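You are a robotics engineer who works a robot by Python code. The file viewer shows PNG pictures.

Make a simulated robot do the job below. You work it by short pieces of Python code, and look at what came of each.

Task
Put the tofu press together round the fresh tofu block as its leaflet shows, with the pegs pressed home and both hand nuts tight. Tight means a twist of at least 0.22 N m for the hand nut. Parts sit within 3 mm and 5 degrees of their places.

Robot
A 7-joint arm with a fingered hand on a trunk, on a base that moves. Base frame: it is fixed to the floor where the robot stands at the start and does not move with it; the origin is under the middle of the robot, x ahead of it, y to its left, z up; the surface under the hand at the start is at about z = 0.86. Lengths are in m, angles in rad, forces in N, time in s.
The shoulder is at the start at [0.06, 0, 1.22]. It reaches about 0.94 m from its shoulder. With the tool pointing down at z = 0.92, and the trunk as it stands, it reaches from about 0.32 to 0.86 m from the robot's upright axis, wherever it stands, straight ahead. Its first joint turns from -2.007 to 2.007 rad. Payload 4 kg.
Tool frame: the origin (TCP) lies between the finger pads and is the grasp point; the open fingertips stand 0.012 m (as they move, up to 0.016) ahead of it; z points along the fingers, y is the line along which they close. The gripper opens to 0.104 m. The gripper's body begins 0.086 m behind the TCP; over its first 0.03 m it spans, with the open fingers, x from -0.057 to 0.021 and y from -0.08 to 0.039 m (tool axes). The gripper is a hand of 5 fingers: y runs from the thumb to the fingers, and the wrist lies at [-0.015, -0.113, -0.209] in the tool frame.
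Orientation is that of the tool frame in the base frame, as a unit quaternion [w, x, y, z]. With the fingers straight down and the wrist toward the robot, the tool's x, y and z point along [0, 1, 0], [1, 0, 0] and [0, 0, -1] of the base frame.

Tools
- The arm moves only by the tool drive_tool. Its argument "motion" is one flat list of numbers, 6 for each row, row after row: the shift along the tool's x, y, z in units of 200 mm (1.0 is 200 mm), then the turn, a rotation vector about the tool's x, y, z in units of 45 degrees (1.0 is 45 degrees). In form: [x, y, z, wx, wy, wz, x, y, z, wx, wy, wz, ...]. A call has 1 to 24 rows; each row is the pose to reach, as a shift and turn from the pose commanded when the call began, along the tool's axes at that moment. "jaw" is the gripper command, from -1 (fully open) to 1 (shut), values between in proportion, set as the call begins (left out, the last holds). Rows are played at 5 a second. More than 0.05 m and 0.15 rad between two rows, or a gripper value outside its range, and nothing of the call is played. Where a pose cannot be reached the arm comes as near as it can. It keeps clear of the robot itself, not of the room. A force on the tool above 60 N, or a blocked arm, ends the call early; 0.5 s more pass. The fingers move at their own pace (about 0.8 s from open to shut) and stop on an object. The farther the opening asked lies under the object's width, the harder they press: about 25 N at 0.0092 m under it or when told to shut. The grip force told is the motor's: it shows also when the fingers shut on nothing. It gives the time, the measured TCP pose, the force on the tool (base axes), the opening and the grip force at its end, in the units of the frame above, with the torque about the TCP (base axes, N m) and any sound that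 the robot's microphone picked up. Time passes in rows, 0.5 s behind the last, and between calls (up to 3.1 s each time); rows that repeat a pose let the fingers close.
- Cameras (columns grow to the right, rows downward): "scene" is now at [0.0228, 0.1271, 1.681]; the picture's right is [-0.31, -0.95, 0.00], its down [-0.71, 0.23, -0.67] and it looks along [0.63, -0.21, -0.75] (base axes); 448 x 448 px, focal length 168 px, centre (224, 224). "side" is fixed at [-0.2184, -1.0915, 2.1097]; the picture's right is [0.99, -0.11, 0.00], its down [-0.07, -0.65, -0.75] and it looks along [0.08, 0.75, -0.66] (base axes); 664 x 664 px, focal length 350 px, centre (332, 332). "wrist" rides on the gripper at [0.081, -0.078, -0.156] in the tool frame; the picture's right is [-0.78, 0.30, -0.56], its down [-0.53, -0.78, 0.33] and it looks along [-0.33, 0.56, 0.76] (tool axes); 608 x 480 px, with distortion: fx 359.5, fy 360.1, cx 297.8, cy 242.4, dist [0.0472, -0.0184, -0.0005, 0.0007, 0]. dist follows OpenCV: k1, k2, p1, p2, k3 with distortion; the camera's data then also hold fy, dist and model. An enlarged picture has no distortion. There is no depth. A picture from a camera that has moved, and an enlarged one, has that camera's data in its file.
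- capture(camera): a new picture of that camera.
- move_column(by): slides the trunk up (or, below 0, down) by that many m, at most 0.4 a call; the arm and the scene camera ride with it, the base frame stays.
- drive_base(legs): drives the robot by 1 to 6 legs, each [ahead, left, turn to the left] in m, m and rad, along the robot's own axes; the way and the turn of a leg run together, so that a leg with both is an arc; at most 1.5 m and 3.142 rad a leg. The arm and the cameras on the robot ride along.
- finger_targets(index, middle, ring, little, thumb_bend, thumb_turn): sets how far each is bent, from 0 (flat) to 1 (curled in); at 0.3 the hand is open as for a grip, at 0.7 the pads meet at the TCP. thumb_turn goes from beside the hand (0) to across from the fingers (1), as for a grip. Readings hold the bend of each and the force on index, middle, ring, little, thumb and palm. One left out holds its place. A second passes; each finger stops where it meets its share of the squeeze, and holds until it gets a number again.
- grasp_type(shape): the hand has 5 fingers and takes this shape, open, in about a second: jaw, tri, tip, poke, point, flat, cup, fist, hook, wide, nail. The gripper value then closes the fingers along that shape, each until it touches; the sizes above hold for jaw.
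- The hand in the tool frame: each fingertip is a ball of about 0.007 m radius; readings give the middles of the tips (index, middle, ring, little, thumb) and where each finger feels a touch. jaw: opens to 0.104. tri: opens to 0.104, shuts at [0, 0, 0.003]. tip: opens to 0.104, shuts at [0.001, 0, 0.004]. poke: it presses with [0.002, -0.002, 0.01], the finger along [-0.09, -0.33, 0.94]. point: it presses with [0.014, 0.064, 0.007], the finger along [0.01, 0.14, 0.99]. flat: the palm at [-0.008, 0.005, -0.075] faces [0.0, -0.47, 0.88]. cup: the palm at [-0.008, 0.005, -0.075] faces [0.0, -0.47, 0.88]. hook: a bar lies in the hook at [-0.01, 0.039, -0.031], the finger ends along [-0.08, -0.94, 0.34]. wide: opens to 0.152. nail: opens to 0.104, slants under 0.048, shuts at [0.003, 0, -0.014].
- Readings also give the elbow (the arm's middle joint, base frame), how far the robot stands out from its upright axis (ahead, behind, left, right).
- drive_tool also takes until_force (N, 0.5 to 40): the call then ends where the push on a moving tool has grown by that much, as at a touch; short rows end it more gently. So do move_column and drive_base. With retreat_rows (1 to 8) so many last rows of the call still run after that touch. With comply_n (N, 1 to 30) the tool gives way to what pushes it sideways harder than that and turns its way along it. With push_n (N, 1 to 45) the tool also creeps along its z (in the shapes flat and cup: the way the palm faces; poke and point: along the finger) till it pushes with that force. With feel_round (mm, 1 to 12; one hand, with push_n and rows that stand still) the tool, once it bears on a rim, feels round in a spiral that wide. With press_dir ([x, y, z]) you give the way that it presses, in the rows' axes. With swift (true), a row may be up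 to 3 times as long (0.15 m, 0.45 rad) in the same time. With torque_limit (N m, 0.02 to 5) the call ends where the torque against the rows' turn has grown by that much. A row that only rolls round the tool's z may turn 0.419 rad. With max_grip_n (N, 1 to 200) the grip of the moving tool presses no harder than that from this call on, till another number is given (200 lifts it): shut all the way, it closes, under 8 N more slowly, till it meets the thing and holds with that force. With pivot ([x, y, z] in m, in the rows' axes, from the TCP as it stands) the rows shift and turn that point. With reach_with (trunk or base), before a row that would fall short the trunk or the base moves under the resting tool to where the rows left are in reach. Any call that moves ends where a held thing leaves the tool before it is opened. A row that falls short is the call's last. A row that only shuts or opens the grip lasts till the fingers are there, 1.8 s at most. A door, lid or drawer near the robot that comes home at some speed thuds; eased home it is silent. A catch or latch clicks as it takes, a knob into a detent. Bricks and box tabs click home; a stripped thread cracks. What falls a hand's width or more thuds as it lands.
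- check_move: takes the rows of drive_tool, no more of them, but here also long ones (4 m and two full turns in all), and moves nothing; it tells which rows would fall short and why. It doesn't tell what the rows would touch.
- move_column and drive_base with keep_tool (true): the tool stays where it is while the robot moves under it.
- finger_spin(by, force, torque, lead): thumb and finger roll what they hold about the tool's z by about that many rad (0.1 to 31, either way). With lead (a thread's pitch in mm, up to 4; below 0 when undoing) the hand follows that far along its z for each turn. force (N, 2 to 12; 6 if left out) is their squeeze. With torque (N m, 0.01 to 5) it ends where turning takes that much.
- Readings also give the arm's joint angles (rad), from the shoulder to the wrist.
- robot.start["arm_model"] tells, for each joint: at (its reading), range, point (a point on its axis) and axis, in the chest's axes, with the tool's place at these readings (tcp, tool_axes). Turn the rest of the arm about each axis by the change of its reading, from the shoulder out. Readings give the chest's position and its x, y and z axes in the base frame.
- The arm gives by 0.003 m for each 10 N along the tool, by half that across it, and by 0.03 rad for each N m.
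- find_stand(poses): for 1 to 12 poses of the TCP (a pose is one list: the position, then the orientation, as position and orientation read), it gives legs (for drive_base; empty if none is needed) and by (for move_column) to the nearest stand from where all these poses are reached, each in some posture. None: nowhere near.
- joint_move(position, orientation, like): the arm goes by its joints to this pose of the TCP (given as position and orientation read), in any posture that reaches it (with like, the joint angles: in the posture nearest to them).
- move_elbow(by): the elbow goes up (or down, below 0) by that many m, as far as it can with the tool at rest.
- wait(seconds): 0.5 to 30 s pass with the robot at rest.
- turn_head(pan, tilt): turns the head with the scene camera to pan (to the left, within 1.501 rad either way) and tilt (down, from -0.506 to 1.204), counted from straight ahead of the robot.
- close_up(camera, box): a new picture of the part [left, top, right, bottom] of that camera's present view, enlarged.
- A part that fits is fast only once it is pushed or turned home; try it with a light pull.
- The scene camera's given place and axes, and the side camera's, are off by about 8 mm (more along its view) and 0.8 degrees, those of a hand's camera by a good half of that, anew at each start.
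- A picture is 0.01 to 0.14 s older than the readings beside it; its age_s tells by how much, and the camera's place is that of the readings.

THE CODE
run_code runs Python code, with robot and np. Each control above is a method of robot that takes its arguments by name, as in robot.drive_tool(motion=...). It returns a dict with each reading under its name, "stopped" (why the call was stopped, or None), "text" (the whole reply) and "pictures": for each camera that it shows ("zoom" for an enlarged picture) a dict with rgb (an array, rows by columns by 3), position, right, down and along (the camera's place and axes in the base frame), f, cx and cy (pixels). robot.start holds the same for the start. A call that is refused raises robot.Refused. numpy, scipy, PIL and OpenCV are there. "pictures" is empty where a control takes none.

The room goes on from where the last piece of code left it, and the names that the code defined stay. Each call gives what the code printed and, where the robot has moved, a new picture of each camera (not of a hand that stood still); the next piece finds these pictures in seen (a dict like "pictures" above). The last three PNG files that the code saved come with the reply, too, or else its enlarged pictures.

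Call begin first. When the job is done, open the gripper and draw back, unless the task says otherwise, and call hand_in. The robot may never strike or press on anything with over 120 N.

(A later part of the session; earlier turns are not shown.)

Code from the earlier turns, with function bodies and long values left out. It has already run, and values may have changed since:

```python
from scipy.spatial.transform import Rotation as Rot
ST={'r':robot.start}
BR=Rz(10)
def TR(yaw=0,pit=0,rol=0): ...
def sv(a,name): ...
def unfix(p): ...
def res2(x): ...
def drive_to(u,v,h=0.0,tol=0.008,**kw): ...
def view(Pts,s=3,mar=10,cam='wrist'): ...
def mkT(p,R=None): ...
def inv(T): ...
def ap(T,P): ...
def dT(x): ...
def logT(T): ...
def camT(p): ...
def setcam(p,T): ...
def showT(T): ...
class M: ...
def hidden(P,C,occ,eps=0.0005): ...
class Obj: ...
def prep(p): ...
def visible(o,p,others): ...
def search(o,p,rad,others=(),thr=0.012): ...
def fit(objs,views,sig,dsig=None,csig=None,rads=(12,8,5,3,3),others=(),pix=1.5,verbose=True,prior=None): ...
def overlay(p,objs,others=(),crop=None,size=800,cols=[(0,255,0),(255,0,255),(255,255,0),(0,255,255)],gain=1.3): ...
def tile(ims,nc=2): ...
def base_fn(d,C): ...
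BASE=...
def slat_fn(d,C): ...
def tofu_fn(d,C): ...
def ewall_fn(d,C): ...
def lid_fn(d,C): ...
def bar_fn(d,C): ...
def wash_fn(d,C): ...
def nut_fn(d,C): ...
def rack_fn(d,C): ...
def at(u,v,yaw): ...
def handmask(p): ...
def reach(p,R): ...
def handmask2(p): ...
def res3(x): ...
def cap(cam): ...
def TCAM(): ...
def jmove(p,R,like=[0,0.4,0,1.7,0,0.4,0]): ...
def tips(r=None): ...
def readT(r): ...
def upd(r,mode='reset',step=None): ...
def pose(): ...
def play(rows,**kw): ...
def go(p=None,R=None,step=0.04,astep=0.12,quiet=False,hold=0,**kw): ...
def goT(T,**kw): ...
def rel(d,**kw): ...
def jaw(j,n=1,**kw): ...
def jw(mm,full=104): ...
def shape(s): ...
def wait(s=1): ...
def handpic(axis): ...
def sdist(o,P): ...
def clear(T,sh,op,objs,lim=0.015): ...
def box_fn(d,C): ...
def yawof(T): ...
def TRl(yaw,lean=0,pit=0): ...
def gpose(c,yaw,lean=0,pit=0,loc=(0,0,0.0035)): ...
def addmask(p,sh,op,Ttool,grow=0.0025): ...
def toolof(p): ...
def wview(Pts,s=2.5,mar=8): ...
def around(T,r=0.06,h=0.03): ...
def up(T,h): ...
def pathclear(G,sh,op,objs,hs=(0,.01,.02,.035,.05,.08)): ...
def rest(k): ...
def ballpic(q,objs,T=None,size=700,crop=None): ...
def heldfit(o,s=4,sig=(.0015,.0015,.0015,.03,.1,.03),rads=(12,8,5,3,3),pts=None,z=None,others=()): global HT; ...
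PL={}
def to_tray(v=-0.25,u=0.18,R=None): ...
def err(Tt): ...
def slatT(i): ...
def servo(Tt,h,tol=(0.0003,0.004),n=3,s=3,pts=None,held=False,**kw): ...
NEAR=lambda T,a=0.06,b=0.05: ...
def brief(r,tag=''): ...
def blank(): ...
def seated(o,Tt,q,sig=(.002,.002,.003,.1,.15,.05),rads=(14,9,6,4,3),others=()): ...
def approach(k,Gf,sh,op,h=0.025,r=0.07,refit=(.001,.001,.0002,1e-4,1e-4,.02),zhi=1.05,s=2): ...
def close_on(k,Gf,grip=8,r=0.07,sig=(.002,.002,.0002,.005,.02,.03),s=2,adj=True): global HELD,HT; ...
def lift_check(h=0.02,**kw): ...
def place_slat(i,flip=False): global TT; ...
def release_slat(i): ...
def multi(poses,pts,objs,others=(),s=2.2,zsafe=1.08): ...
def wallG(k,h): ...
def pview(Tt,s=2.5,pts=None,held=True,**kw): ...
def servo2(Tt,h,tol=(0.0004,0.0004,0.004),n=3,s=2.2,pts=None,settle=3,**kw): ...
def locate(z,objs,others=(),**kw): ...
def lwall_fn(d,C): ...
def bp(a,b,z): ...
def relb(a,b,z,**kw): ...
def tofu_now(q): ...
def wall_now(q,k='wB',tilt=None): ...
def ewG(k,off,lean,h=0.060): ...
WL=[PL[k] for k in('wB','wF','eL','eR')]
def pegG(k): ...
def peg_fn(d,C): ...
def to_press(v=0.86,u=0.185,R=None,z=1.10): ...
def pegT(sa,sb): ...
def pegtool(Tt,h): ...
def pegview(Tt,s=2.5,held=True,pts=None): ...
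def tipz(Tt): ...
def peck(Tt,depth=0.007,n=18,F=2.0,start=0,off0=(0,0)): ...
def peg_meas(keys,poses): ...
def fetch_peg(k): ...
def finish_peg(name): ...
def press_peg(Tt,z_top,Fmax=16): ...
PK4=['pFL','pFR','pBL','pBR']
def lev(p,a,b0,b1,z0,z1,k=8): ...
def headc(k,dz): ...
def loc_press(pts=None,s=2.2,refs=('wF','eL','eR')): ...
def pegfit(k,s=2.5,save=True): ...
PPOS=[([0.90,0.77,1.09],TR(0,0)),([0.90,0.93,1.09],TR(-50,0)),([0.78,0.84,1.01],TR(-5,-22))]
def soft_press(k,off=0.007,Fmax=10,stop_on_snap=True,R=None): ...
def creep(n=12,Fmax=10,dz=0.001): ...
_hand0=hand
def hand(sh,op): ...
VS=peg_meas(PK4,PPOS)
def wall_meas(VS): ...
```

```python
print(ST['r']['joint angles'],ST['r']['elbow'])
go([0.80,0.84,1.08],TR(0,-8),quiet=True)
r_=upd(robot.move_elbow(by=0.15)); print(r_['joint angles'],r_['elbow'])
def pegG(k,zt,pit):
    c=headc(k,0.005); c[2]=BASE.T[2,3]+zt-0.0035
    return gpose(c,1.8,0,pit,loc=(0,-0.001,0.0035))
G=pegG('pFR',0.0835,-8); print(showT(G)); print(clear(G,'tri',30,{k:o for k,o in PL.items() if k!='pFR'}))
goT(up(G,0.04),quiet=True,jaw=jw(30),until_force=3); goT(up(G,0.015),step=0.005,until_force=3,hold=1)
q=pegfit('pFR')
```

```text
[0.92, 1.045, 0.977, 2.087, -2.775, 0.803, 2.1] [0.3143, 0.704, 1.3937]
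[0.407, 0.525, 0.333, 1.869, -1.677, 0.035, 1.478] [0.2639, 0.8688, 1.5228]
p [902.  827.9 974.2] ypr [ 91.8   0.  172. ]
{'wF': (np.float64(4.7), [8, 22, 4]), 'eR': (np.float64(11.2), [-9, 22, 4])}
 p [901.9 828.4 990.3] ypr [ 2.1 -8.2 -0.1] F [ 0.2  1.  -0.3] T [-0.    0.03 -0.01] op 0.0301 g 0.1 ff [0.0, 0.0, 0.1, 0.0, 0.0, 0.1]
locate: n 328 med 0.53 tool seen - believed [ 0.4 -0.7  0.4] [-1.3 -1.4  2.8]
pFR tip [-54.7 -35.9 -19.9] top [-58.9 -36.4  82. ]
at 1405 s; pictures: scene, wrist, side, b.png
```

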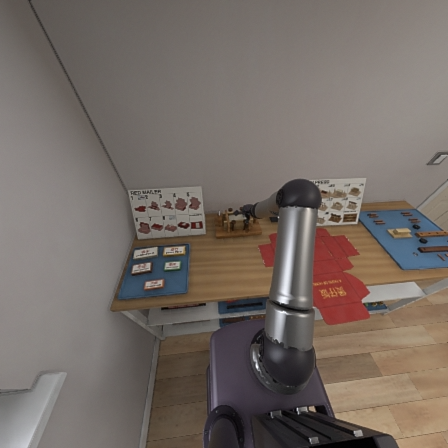

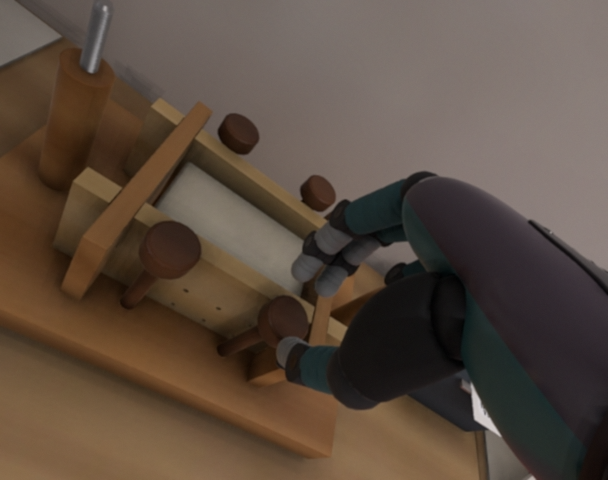

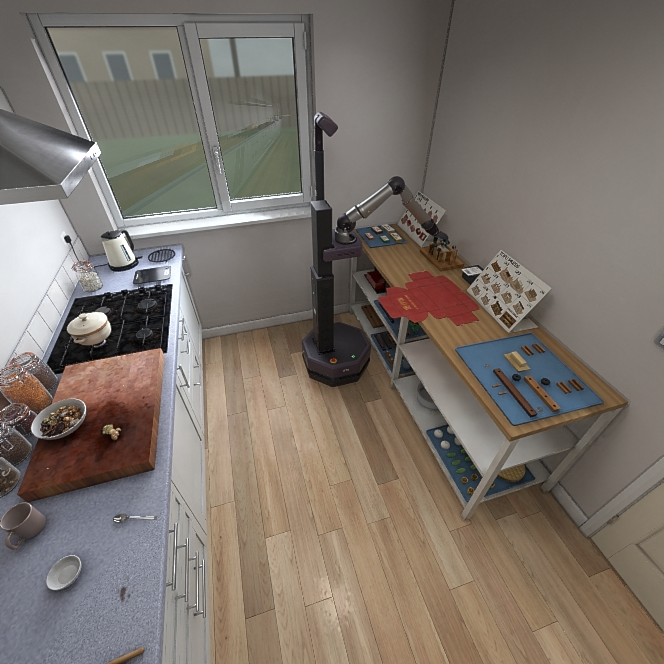

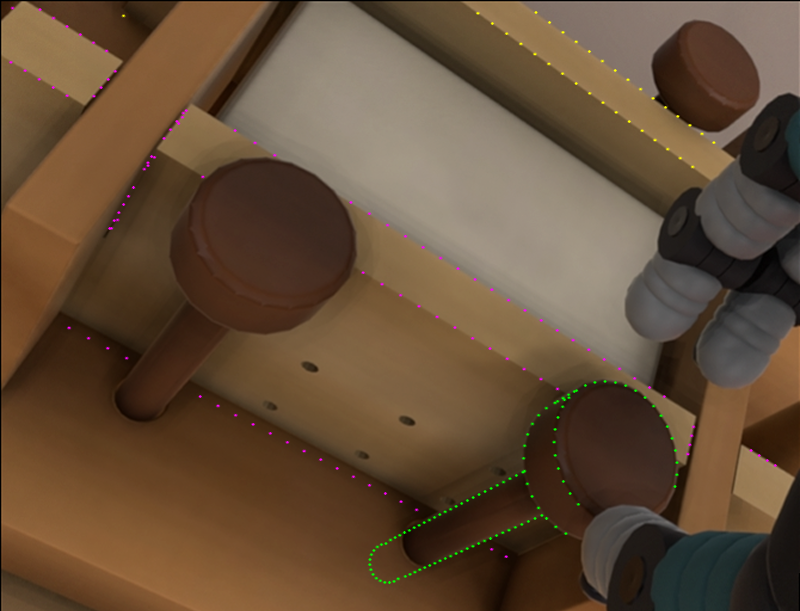

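```python
G=pegG('pFR',0.0835,-8)
r_=goT(G,step=0.003,until_force=3,hold=1); assert not r_['stopped']
r_=jaw(1,n=2,max_grip_n=20); brief(r_); print(r_.get('touch'))
q=pegfit('pFR')
def ptop(k): return ap(inv(BASE.T)@PL[k].T,[0,0,PL[k].dims['gh']])*1000
for i in range(6):
    relb(0,0,1.5,step=0.0015,hold=2); q=pegfit('pFR')
    if ptop('pFR')[2]>82.9: break
```

```text
p [901.  828.  975.7] ypr [ 1.6 -8.1 -0.1] F [ 0.5 -0.2  0.3] T [-0.02  0.01  0.04] op 0.0301 g 0.0 ff [0.0, 0.0, 0.0, 0.0, 0.0, 0.1]
 p [900.7 828.1 975.2] ypr [ 1.6 -8.1 -0.1] F [-0.   0.1  0.1] T [0.   0.06 0.02] op 0.0205 g 20.2 ff [8.9, 7.8, 0.1, 0.0, 17.4, 0.1]
[[0.0074, 0.0139, 0.0037], [-0.0065, 0.0134, 0.0024], None, None, [0.0015, -0.0124, 0.0033]]
locate: n 322 med 0.55 tool seen - believed [-0.3  0.1  0.1] [-1.  -0.6 -0.8]
pFR tip [-54.7 -35.9 -19.7] top [-58.7 -36.6  82.3]
 p [900.8 827.7 975.7] ypr [ 1.7 -8.  -0.2] F [-0.1  1.  -2.7] T [0.02 0.03 0.03] op 0.0199 g 19.6 ff [9.0, 7.6, 0.0, 0.0, 16.6, 0.0]
locate: n 319 med 0.50 tool seen - believed [ 0.  -0.3 -1.1] [-0.5  0.  -0.1]
pFR tip [-54.7 -35.9 -19.7] top [-58.6 -36.7  82.3]
 p [901.1 827.6 976. ] ypr [ 1.7 -8.  -0.2] F [-0.1  0.3 -5.3] T [-0.01  0.    0.02] op 0.0196 g 19.9 ff [8.6, 7.6, 0.1, 0.1, 16.7, 0.0]
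locate: n 317 med 0.50 tool seen - believed [ 0.3 -0.1 -1. ] [-0.5 -0.1 -0.2]
pFR tip [-54.7 -35.9 -19.7] top [-58.6 -36.7  82.3]
 p [902.3 827.7 977.4] ypr [ 1.7 -8.  -0.3] F [ 0.7 -0.1 -8. ] T [-0.03  0.04 -0.03] op 0.0191 g 19.4 ff [9.1, 8.4, 0.0, 0.0, 15.5, 0.0]
locate: n 321 med 0.50 tool seen - believed [ 0.1 -0.7  0.3] [-0.5 -0.8  0. ]
pFR tip [-54.7 -35.9 -19. ] top [-58.1 -37.6  83. ]
at 1411 s; pictures: scene, wrist, side, b.png
```

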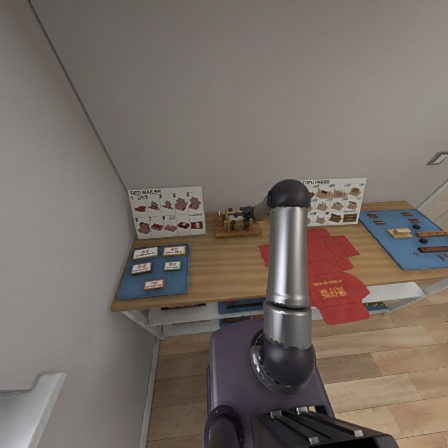

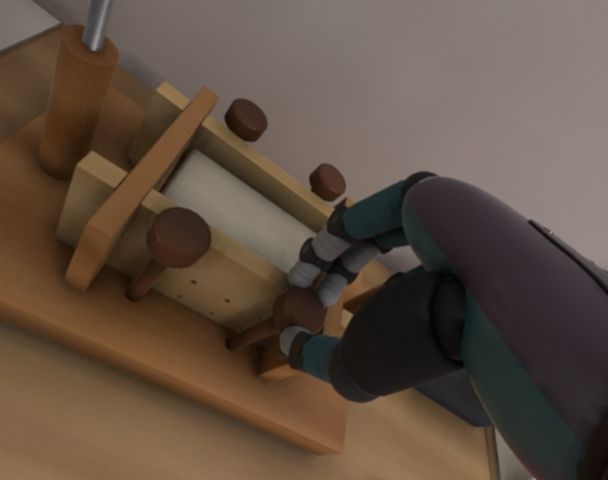

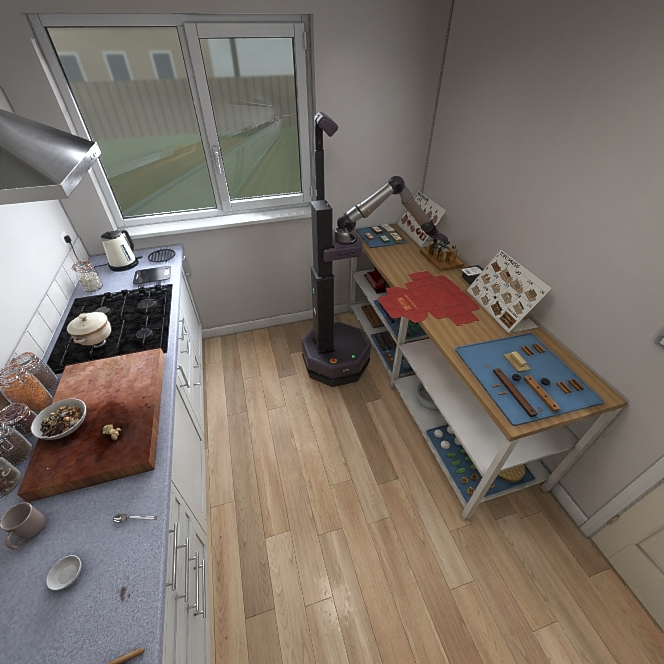

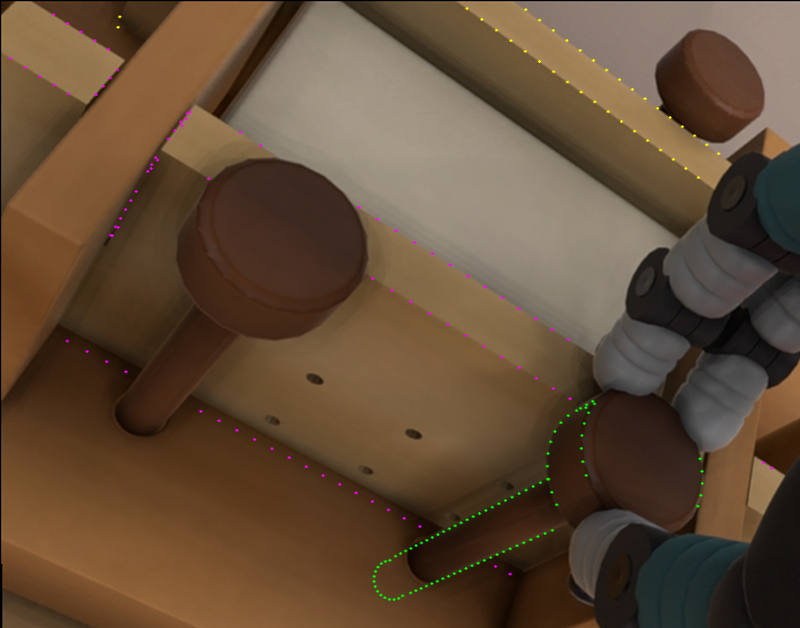

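```python
for i in range(5):
    t=ptop('pFR'); e=np.array([-54.8,-36.0])-t[:2]
    if abs(e[0])<0.5 and abs(e[1])<0.6: break
    d_=np.clip(e,-1.3,1.3); relb(d_[0],d_[1]*0.7,-0.6 if t[2]>82.9 else 0,step=0.001,hold=2); q=pegfit('pFR')
```

```text
p [901.9 829.3 978.4] ypr [ 1.7 -8.  -0.3] F [-0.  -0.3 -5.8] T [-0.05  0.04  0.  ] op 0.0186 g 19.6 ff [9.5, 9.9, 0.0, 0.1, 16.7, 0.1]
locate: n 321 med 0.50 tool seen - believed [0.4 0.6 1.1] [-0.1 -0.5 -0.9]
pFR tip [-54.8 -35.9 -18.4] top [-56.5 -35.7  83.6]
 p [902.3 829.4 978.1] ypr [ 1.7 -8.  -0.3] F [-0.9 -0.5 -2.4] T [ 0.01  0.06 -0.03] op 0.0186 g 20.1 ff [10.1, 10.0, 0.0, 0.1, 17.5, 0.0]
locate: n 323 med 0.52 tool seen - believed [-0.7  0.2  0.2] [-0.   0.2  0.3]
pFR tip [-54.8 -35.9 -18. ] top [-56.3 -35.4  84. ]
 p [904.9 827.5 975.8] ypr [ 1.5 -7.8  0.3] F [-1.8 -0.4  1.6] T [-0.01  0.09  0.  ] op 0.0185 g 20.2 ff [10.1, 10.4, 0.0, 0.0, 18.8, 0.1]
locate: n 320 med 0.60 tool seen - believed [-0.1  0.5  0.3] [ 2.8  0.6 -1.2]
pFR tip [-54.9 -36.  -17.6] top [-55.6 -35.1  84.5]
 p [905.3 827.5 975.8] ypr [ 1.5 -7.8  0.3] F [-1.9 -0.1  2.9] T [-0.01  0.04 -0.02] op 0.0186 g 20.2 ff [10.1, 10.5, 0.0, 0.1, 18.8, 0.1]
locate: n 321 med 0.50 tool seen - believed [-0.5  0.4  0.5] [ 1.7  0.4 -0.2]
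pFR tip [-54.9 -36.  -17.4] top [-55.3 -35.1  84.7]
 p [906.7 829.3 976.6] ypr [ 1.5 -7.9  0.3] F [-1.6  0.2  3.9] T [-0.01  0.09 -0.01] op 0.0186 g 19.2 ff [10.2, 10.6, 0.1, 0.0, 19.4, 0.1]
locate: n 327 med 0.51 tool seen - believed [-0.2  0.3  0.4] [ 0.9 -0.2  0.3]
pFR tip [-54.9 -36.  -17.2] top [-54.9 -35.3  84.8]
at 1416 s; pictures: scene, wrist, side, b.png
```

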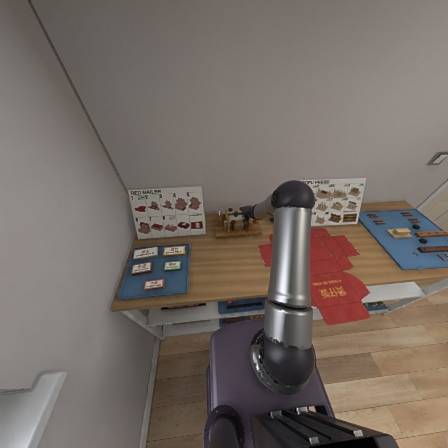

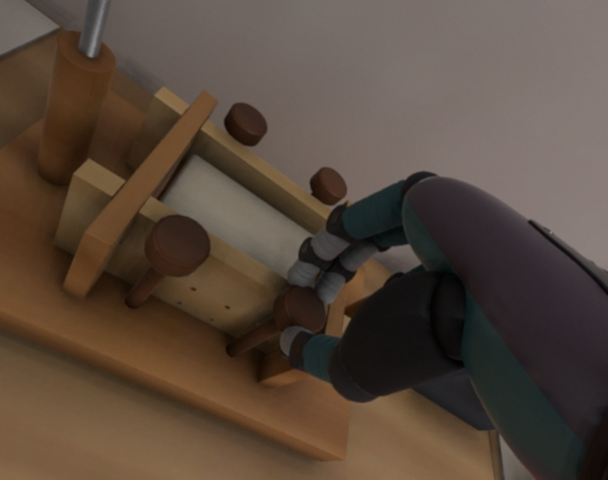

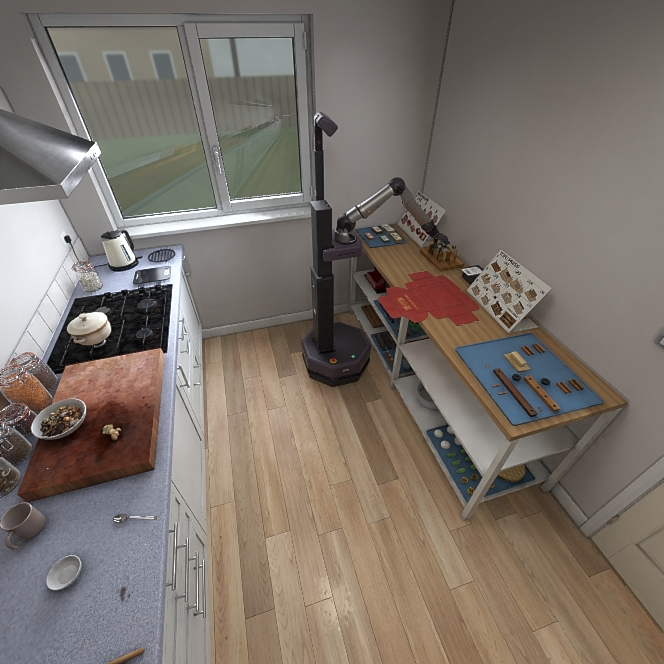

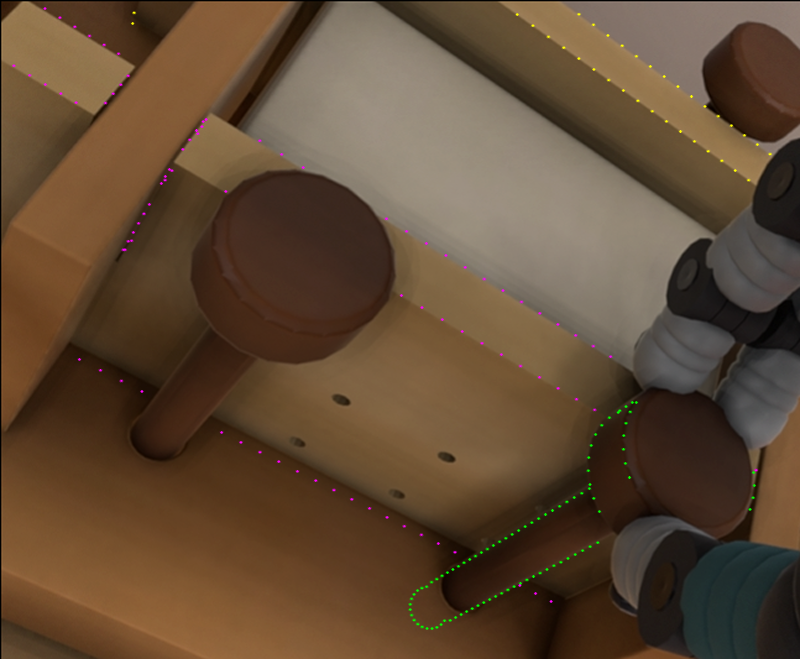

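```python
def Fz(): 
    r_=ST['r']; return (BR.T@np.array(r_.get('mean force',r_['ft_force'])))
for i in range(6):
    relb(0,0,-1.0,step=0.001,hold=2); q=pegfit('pFR')
    if Fz()[2]>10.5: break
print(ST['r']['touch'])
```

```text
p [906.3 828.2 977.5] ypr [ 1.5 -7.9  0.3] F [-2.1 -0.1  4.1] T [-0.01  0.11  0.03] op 0.0207 g 20.6 ff [11.4, 10.6, 0.1, 0.0, 20.1, 0.0]
locate: n 324 med 0.50 tool seen - believed [ 0.6 -0.4  0.3] [ 0.2 -0.3  0.2]
pFR tip [-54.9 -36.1 -17. ] top [-54.3 -35.6  85.1]
 p [906.6 828.3 977.1] ypr [ 1.5 -8.2  0.2] F [-1.1 -0.4  5.2] T [0.01 0.1  0.  ] op 0.0208 g 20.0 ff [11.4, 10.6, 0.1, 0.1, 20.4, 0.1]
locate: n 327 med 0.53 tool seen - believed [ 0.4 -0.1  0.6] [-0.4 -0.9  0.4]
pFR tip [-55.  -36.1 -17.1] top [-53.9 -35.6  85. ]
 p [906.2 827.9 977.1] ypr [ 1.5 -8.   0.3] F [-1.9  0.   6.2] T [0.04 0.18 0.03] op 0.0211 g 20.1 ff [10.8, 9.5, 0.0, 0.0, 20.0, 0.0]
locate: n 326 med 0.48 tool seen - believed [-0.3 -0.3  0.7] [ 0.  -0.3  0.7]
pFR tip [-55.  -36.1 -16.8] top [-54.3 -36.1  85.2]
 p [906.2 827.1 975.9] ypr [ 1.5 -8.2  0.2] F [-1.4  0.1  7.2] T [-0.03  0.11  0.04] op 0.0211 g 19.7 ff [11.0, 9.7, 0.0, 0.1, 20.4, 0.1]
locate: n 326 med 0.49 tool seen - believed [-0.2 -0.3  0.7] [ 0.  -0.5  0.2]
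pFR tip [-55.  -36.1 -16.9] top [-54.4 -36.4  85.2]
 p [906.2 827.1 975.4] ypr [ 1.5 -8.2  0.2] F [-1.6 -0.1  8.2] T [-0.04  0.12  0.05] op 0.0209 g 20.1 ff [11.0, 9.9, 0.1, 0.1, 20.7, 0.1]
locate: n 323 med 0.49 tool seen - believed [-0.1 -0.   0.5] [-0.1 -0.5  0.3]
pFR tip [-55.  -36.1 -17. ] top [-54.5 -36.4  85.1]
 p [905.8 827.5 974.5] ypr [ 1.5 -8.2  0.2] F [-2.5 -0.3 11.2] T [-0.03  0.16  0.01] op 0.0209 g 19.9 ff [11.2, 10.0, 0.1, 0.0, 21.7, 0.0]
locate: n 325 med 0.49 tool seen - believed [0.  0.2 0.7] [ 0.1 -0.6  0.2]
pFR tip [-55.1 -36.1 -17.1] top [-54.5 -36.2  85. ]
[[0.0069, 0.0138, 0.0034], [-0.0072, 0.0132, 0.0022], None, None, [0.0013, -0.0138, 0.0036]]
at 1421 s; pictures: scene, wrist, side, b.png
```

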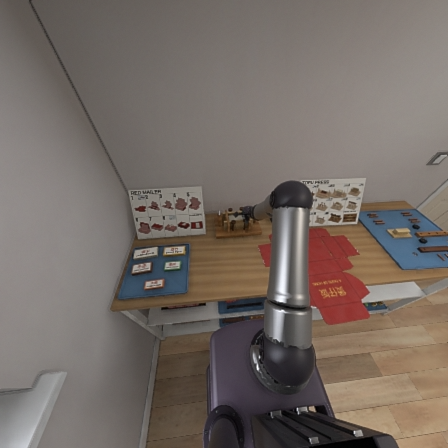

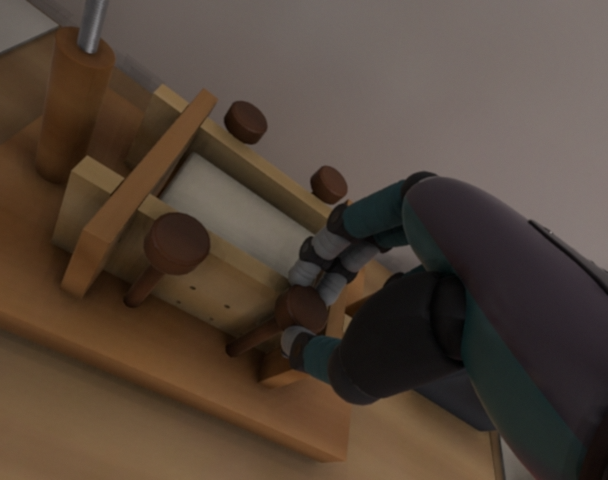

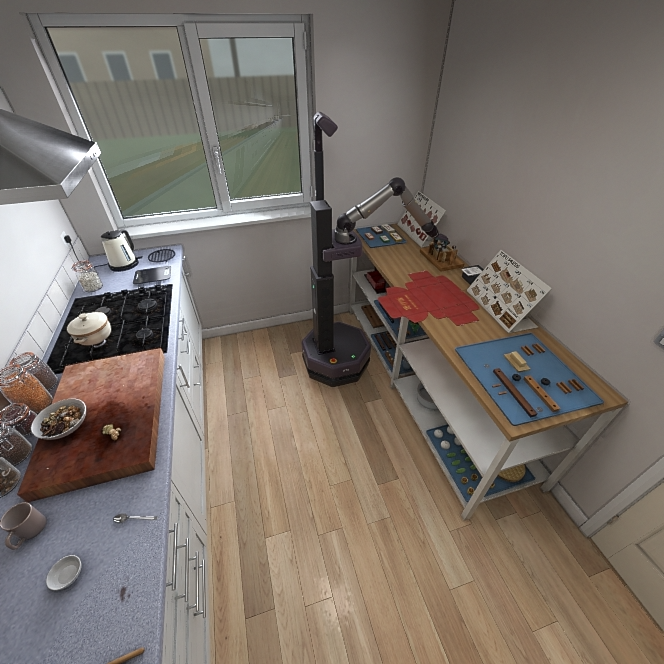

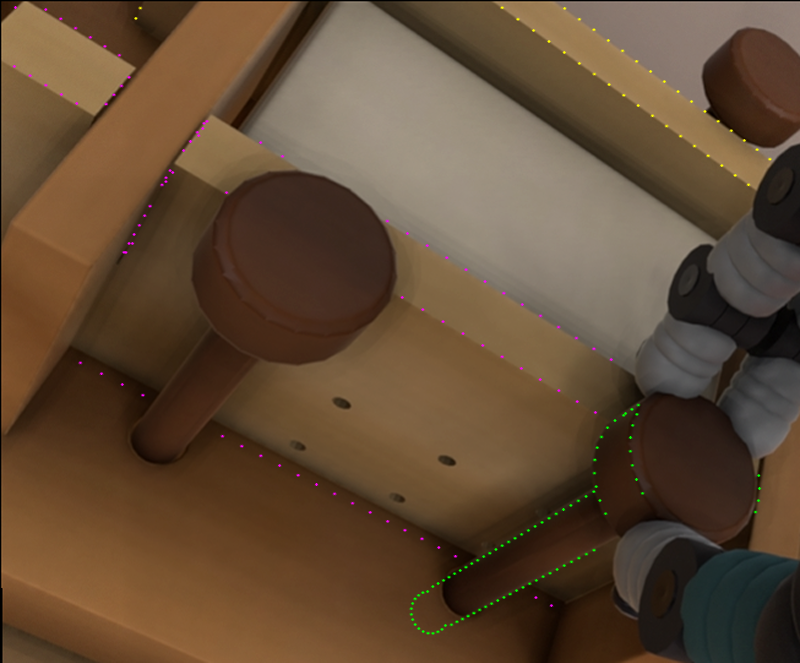

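```python
for i in range(5):
    relb(0,0,-1.0,step=0.001,hold=2); print(ST['r']['touch']); q=pegfit('pFR')
    if Fz()[2]>16 or 'snap' in ST['r']['text']: break
```

```text
p [905.8 827.5 974.5] ypr [ 1.5 -8.2  0.2] F [-2.4 -0.1 11.6] T [-0.04  0.11  0.04] op 0.0208 g 20.1 ff [11.2, 10.0, 0.0, 0.0, 21.8, 0.1]
[[0.007, 0.014, 0.0032], [-0.0072, 0.013, 0.0026], None, None, [0.0012, -0.0123, 0.0035]]
locate: n 323 med 0.50 tool seen - believed [-0.   0.   0.9] [ 0.  -0.4 -0. ]
pFR tip [-55.1 -36.1 -17. ] top [-54.5 -36.1  85.1]
 p [905.8 827.7 974.5] ypr [ 1.5 -8.3  0.3] F [-2.  -1.3 13.4] T [-0.02  0.16  0.03] op 0.0205 g 20.0 ff [11.2, 10.0, 0.0, 0.0, 21.5, 0.1]
[[0.0071, 0.0144, 0.0031], [-0.006, 0.0132, 0.003], None, None, [0.0012, -0.0125, 0.0036]]
locate: n 324 med 0.52 tool seen - believed [0.1 0.2 0.9] [ 0.  -0.7 -0.3]
pFR tip [-55.1 -36.1 -16.9] top [-54.6 -36.   85.1]
 p [905.8 827.6 974.4] ypr [ 1.5 -8.3  0.3] F [-3.  -0.3 14.5] T [0.01 0.1  0.04] op 0.0205 g 19.9 ff [11.4, 9.9, 0.0, 0.0, 22.0, 0.0]
[[0.0068, 0.0137, 0.0032], [-0.007, 0.0127, 0.0027], None, None, [0.0011, -0.0128, 0.0029]]
locate: n 322 med 0.54 tool seen - believed [-0.  -0.1  0.8] [ 0.1 -0.9  0.5]
pFR tip [-55.1 -36.1 -16.8] top [-54.7 -36.   85.2]
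 p [906.1 827.5 974.2] ypr [ 1.5 -8.3  0.3] F [-4.4  0.1 15.8] T [0.04 0.15 0.03] op 0.0205 g 20.1 ff [11.2, 9.6, 0.1, 0.0, 23.0, 0.0]
[[0.0065, 0.0126, 0.0025], [-0.0069, 0.0129, 0.0031], None, None, [0.001, -0.013, 0.003]]
locate: n 320 med 0.47 tool seen - believed [ 0.3 -0.   0.7] [-0.  -0.8  0.4]
pFR tip [-55.1 -36.1 -16.8] top [-54.7 -35.9  85.2]
 p [907.  829.1 974.5] ypr [ 1.4 -8.4  0.4] F [-4.7 -1.3 17.1] T [-0.02  0.13  0.02] op 0.0205 g 20.1 ff [9.8, 10.5, 0.0, 0.0, 23.6, 0.0]
[[0.0076, 0.0136, 0.0028], [-0.0056, 0.0131, 0.0021], None, None, [0.0018, -0.0125, 0.0026]]
locate: n 322 med 0.51 tool seen - believed [ 0.1 -0.1  0.6] [ 0.1 -0.6 -0.6]
pFR tip [-55.1 -36.1 -16.8] top [-54.6 -35.9  85.2]
at 1426 s; pictures: scene, wrist, side, b.png
```

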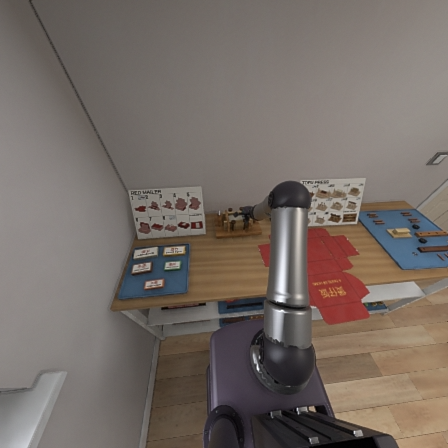

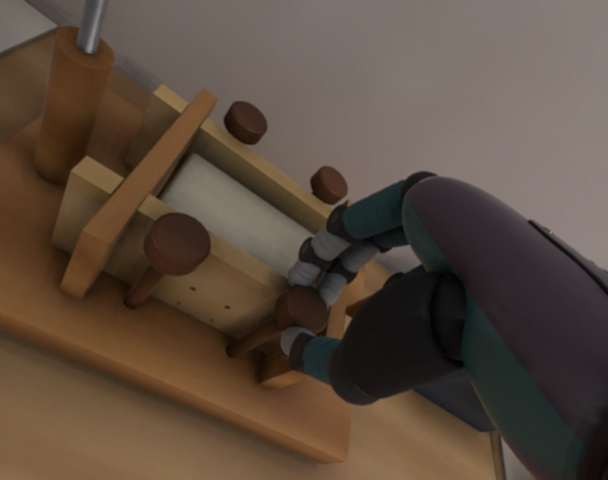

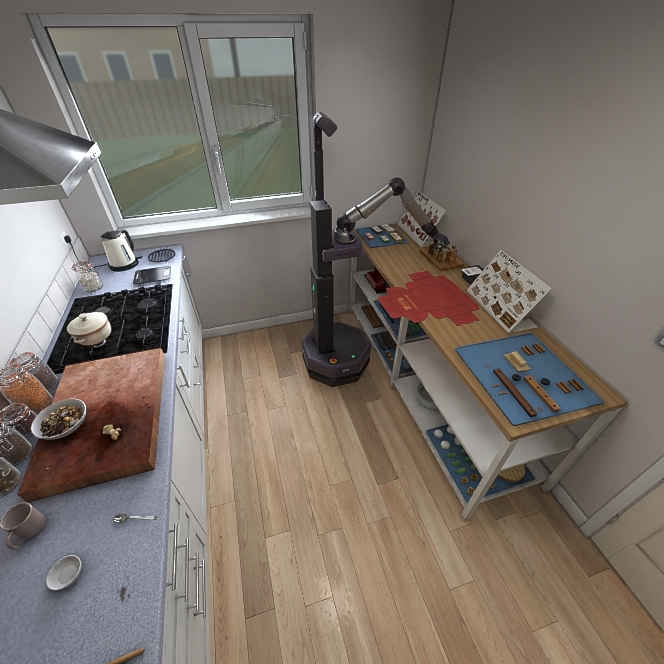

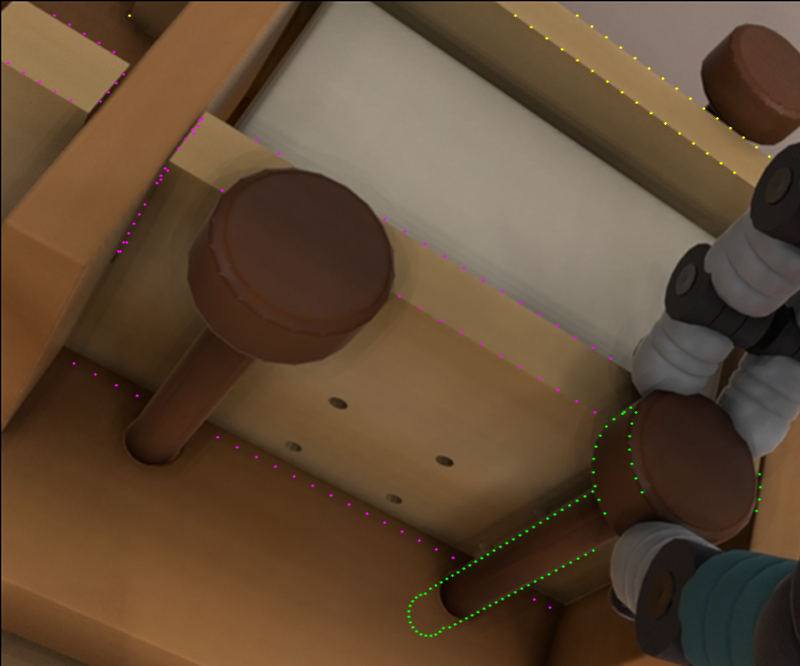

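```python
def unload():
    for i in range(6):
        F=Fz()
        if abs(F[2])<1.0 and np.hypot(F[0],F[1])<1.5: break
        rel(np.array([F[0]*0.0003,F[1]*0.0003,F[2]*0.0005]),step=0.002,hold=2)
unload()
r_=jaw(jw(28),n=3); brief(r_)
rel([0,0,0.03],step=0.004,until_force=3,quiet=True)
VS=peg_meas(PK4,PPOS); wall_meas(VS)
go([0.79,0.80,1.03],TR(0,-40),quiet=True); go([0.79,0.785,0.975],TR(0,-58),hold=1,until_force=3)
z=wview(ap(BASE.T,[[-.055,b,zz] for b in(-.055,.055) for zz in (0.06,0.09)]),5,5)
q,dd=locate(z,[BASE]+list(PL.values()))
sv(q['rgb'],'a.png'); sv(overlay(q,[PL['pFL'],PL['pFR'],PL['wF']],others=list(PL.values()),size=1300),'b.png'); print(q['rgb'].shape, (inv(BASE.T)@np.r_[q['position'],1])[:3])
```

```text
(off the aim by [ 0.5 -2.1  6.8  5.2  2.7  2.1] )
 p [904.4 827.8 975.8] ypr [ 1.4 -8.1  0.4] F [-1.  -0.2  4.6] T [0.01 0.03 0.01] op 0.0203 g 20.1 ff [9.7, 10.3, 0.0, 0.0, 18.9, 0.0]
 p [904.1 827.5 976.2] ypr [ 1.4 -8.   0.4] F [-0.3  0.7  0.7] T [0.04 0.03 0.02] op 0.0205 g 19.7 ff [9.7, 9.6, 0.0, 0.1, 17.9, 0.0]
 p [905.2 825.8 975.1] ypr [ 1.4 -8.   0.4] F [-0.1  0.5  0.2] T [-0.02  0.    0.04] op 0.0292 g 0.1 ff [0.0, 0.1, 0.0, 0.0, 0.0, 0.0]
locate: n 545 med 0.38 tool seen - believed [ 1.4  0.1 -0.2] [-1.2 -0.6  2.1]
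locate: n 535 med 0.38 tool seen - believed [-1.2 -0.  -0.2] [ 0.1  0.9 -1.2]
locate: n 577 med 0.48 tool seen - believed [0.4 1.3 1.8] [-1.2 -0.3  0.4]
pFL tip [-55.1  35.7 -18.9] top [-56.   36.1  83.2]
pFR tip [-55.4 -35.9 -18.5] top [-54.9 -36.9  83.6]
pBL tip [ 54.9  36.  -20.7] top [57.1 37.3 81.3]
pBR tip [ 55.3 -36.2 -20.5] top [ 57.9 -36.6  81.5]
wF p [-39.5   0.5  -5.7] ypr [ 0.13 -0.72  0.25]
wB p [39.8 -0.  -5.4] ypr [ 0.07 -1.54  0.04]
   (off the aim by [ 30.6 -15.    5.  242.4 -36.9  56.3] )
   (off the aim by [ 44.9  29.7 -27.3 537.2 -39.   43.7] )
 p [ 782.6  829.9 1014.6] ypr [ -3.3 -27.2   0.1] F [ 0.3  0.4 -0.7] T [-0.   -0.02 -0.02] op 0.0292 g 0.0 ff [0.0, 0.0, 0.0, 0.1, 0.0, 0.1]
    >> out of reach, approached as far as the arm can: row 1 (row 1: joint 5 at its end (1 is at the shoulder); short by 0.012 m and 0.105 rad)
locate: n 446 med 0.48 tool seen - believed [-0.2  0.5  0.3] [-1.1  0.1  0. ]
(521, 728, 3) [-0.3112  0.0664  0.2222]
at 1444 s; pictures: scene, wrist, side, a.png, b.png
```

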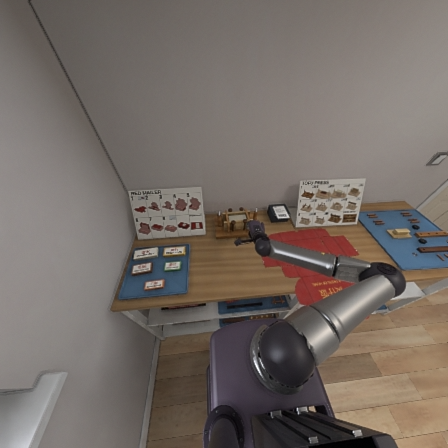

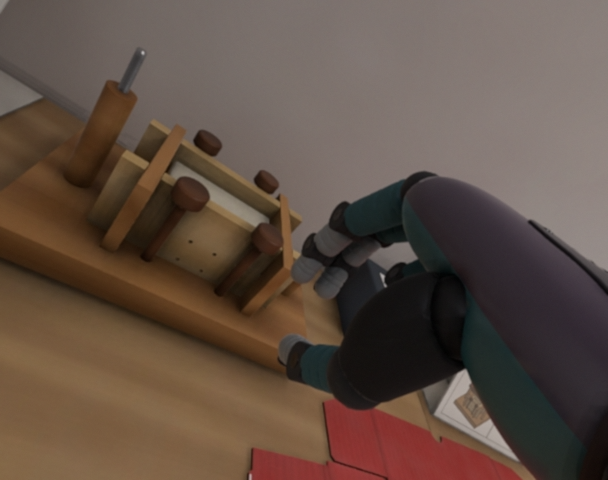

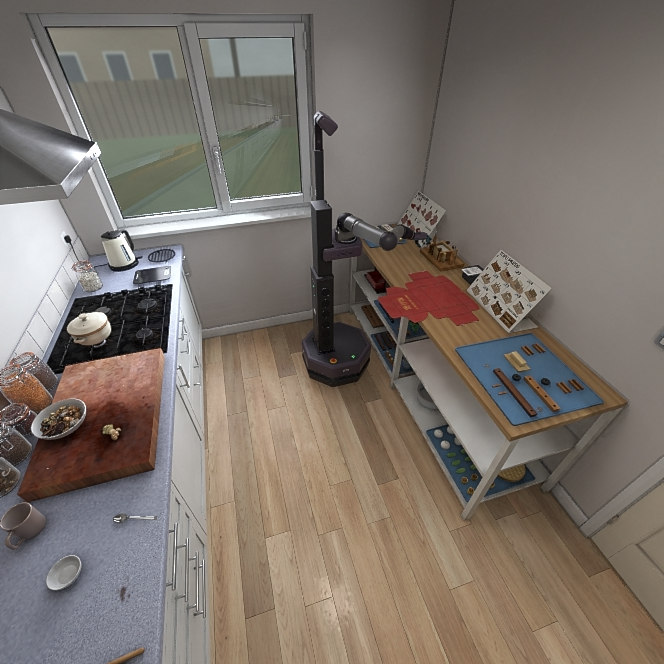

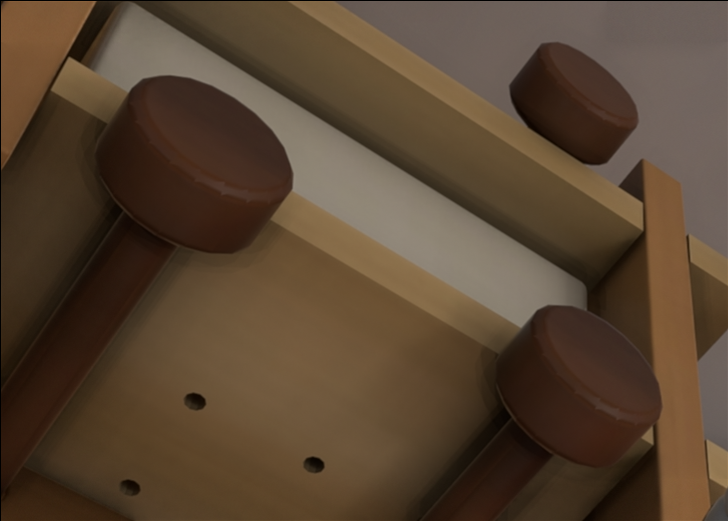

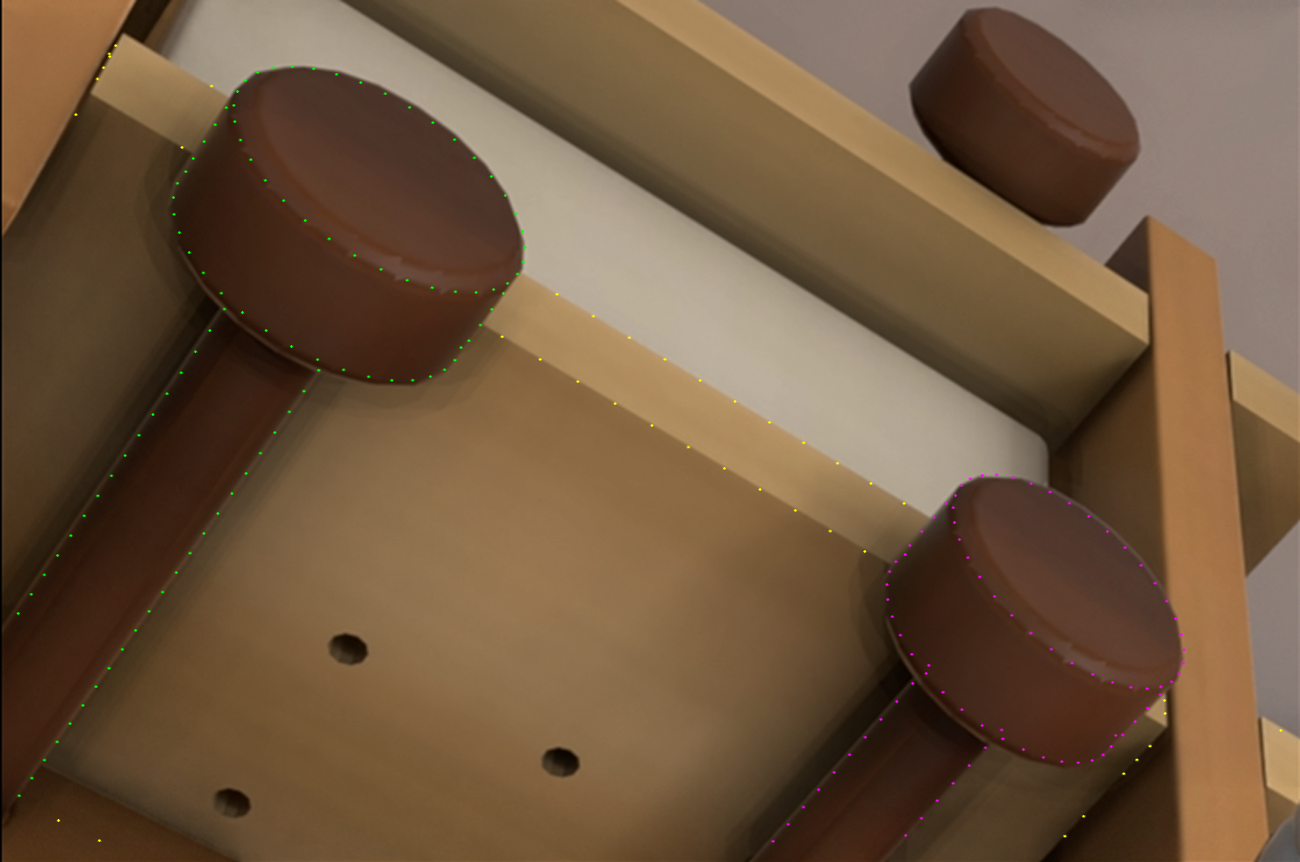

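```python
print(ST['r']['joint angles'],ST['r']['elbow'])
go([0.78,0.84,1.09],TR(0,-15),quiet=True)
r_=upd(robot.move_elbow(by=0.3)); print(r_['joint angles'],r_['elbow'])
go([0.86,0.88,1.08],TR(0,0),quiet=True); print(ST['r']['joint angles'],ST['r']['elbow'])
G=pegG('pBL',0.0825,6); print(showT(G)); print(clear(G,'tri',30,{k:o for k,o in PL.items() if k!='pBL'}), reach(G[:3,3],G[:3,:3]))
```

```text
[1.183, 1.534, 1.306, 2.1, -2.866, 0.939, 1.553] [0.2787, 0.6146, 1.2343]
[0.714, 0.546, 0.684, 2.012, -2.623, 0.262, 2.314] [0.2492, 0.8144, 1.5173]
[-0.29, 0.705, -0.475, 1.548, -2.288, -0.389, 2.452] [0.2929, 1.0102, 1.4856]
p [1016.   905.3  973. ] ypr [  91.8    0.  -174. ]
{'wB': (np.float64(3.2), [0, -22, 3]), 'eL': (np.float64(12.4), [8, 22, 4])} True
at 1449 s; pictures: scene, wrist, side
```

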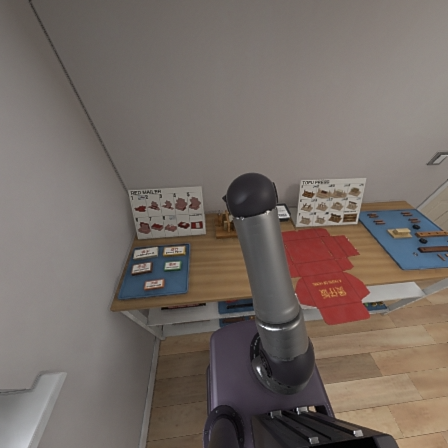

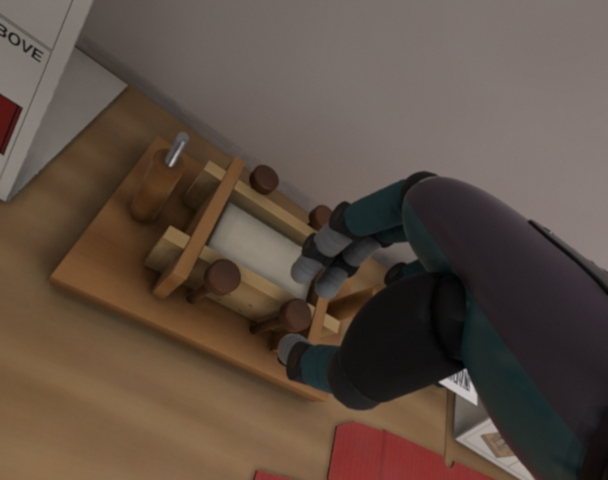

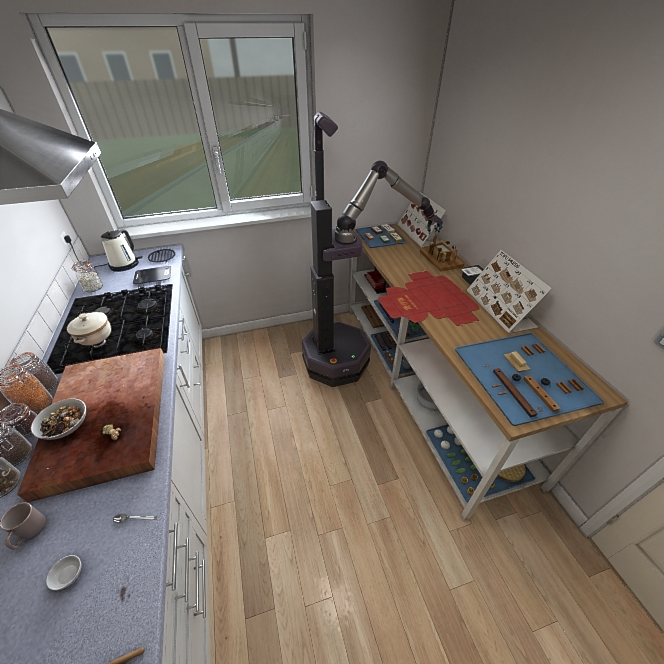

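```python
r_=goT(up(G,0.06),quiet=True,jaw=jw(30),until_force=3); r_=goT(up(G,0.015),step=0.006,until_force=3,hold=1); print(ST['r']['joint angles'],ST['r']['elbow'])
def pegfit(k,s=2.5,save=True):
    sa=1 if k[1]=='B' else -1; sb=1 if k[2]=='L' else -1
    z=wview(np.vstack([ap(BASE.T,[[a,b,zz] for a in((.08,-.05) if sa>0 else (-.08,-.02)) for b in((.12,-.05) if sa>0 else (sb*.06,-sb*.05)) for zz in (0.02,0.095)])]),s,3)
    q,dd=locate(z,[BASE]+[o for kk,o in PL.items() if kk[0] in 'e' or (kk[0]=='p' and kk!=k)],others=list(PL.values()))
    fit(PL[k],[q],(.0003,.0003,.002,.02,.02,1e-4),rads=(10,6,4,3),others=[BASE]+list(PL.values()),verbose=False)
    Tl=inv(BASE.T)@PL[k].T; print(k,'tip',(Tl[:3,3]*1000).round(1),'top',(ap(Tl,[0,0,PL[k].dims['gh']])*1000).round(1))
    if save: sv(overlay(q,[PL[k],PL['wF'],PL['wB']],others=list(PL.values())),'b.png')
    return q
q=pegfit('pBL')
```

```text
p [1014.1  905.7  989.8] ypr [1.6 6.2 0.1] F [-0.2 -0.9 -0.3] T [ 0.02 -0.01  0.01] op 0.0305 g 0.1 ff [0.0, 0.0, 0.1, 0.0, 0.0, 0.1]
[-0.18, 1.368, -0.681, 0.55, -2.316, -0.813, 2.882] [0.4131, 1.0268, 1.2893]
locate: n 194 med 0.43 tool seen - believed [-0.2 -0.4 -0.5] [ 0.1 -0.6 -0.5]
pBL tip [ 54.8  35.9 -21.4] top [56.8 37.3 80.7]
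at 1459 s; pictures: scene, wrist, side, b.png
```

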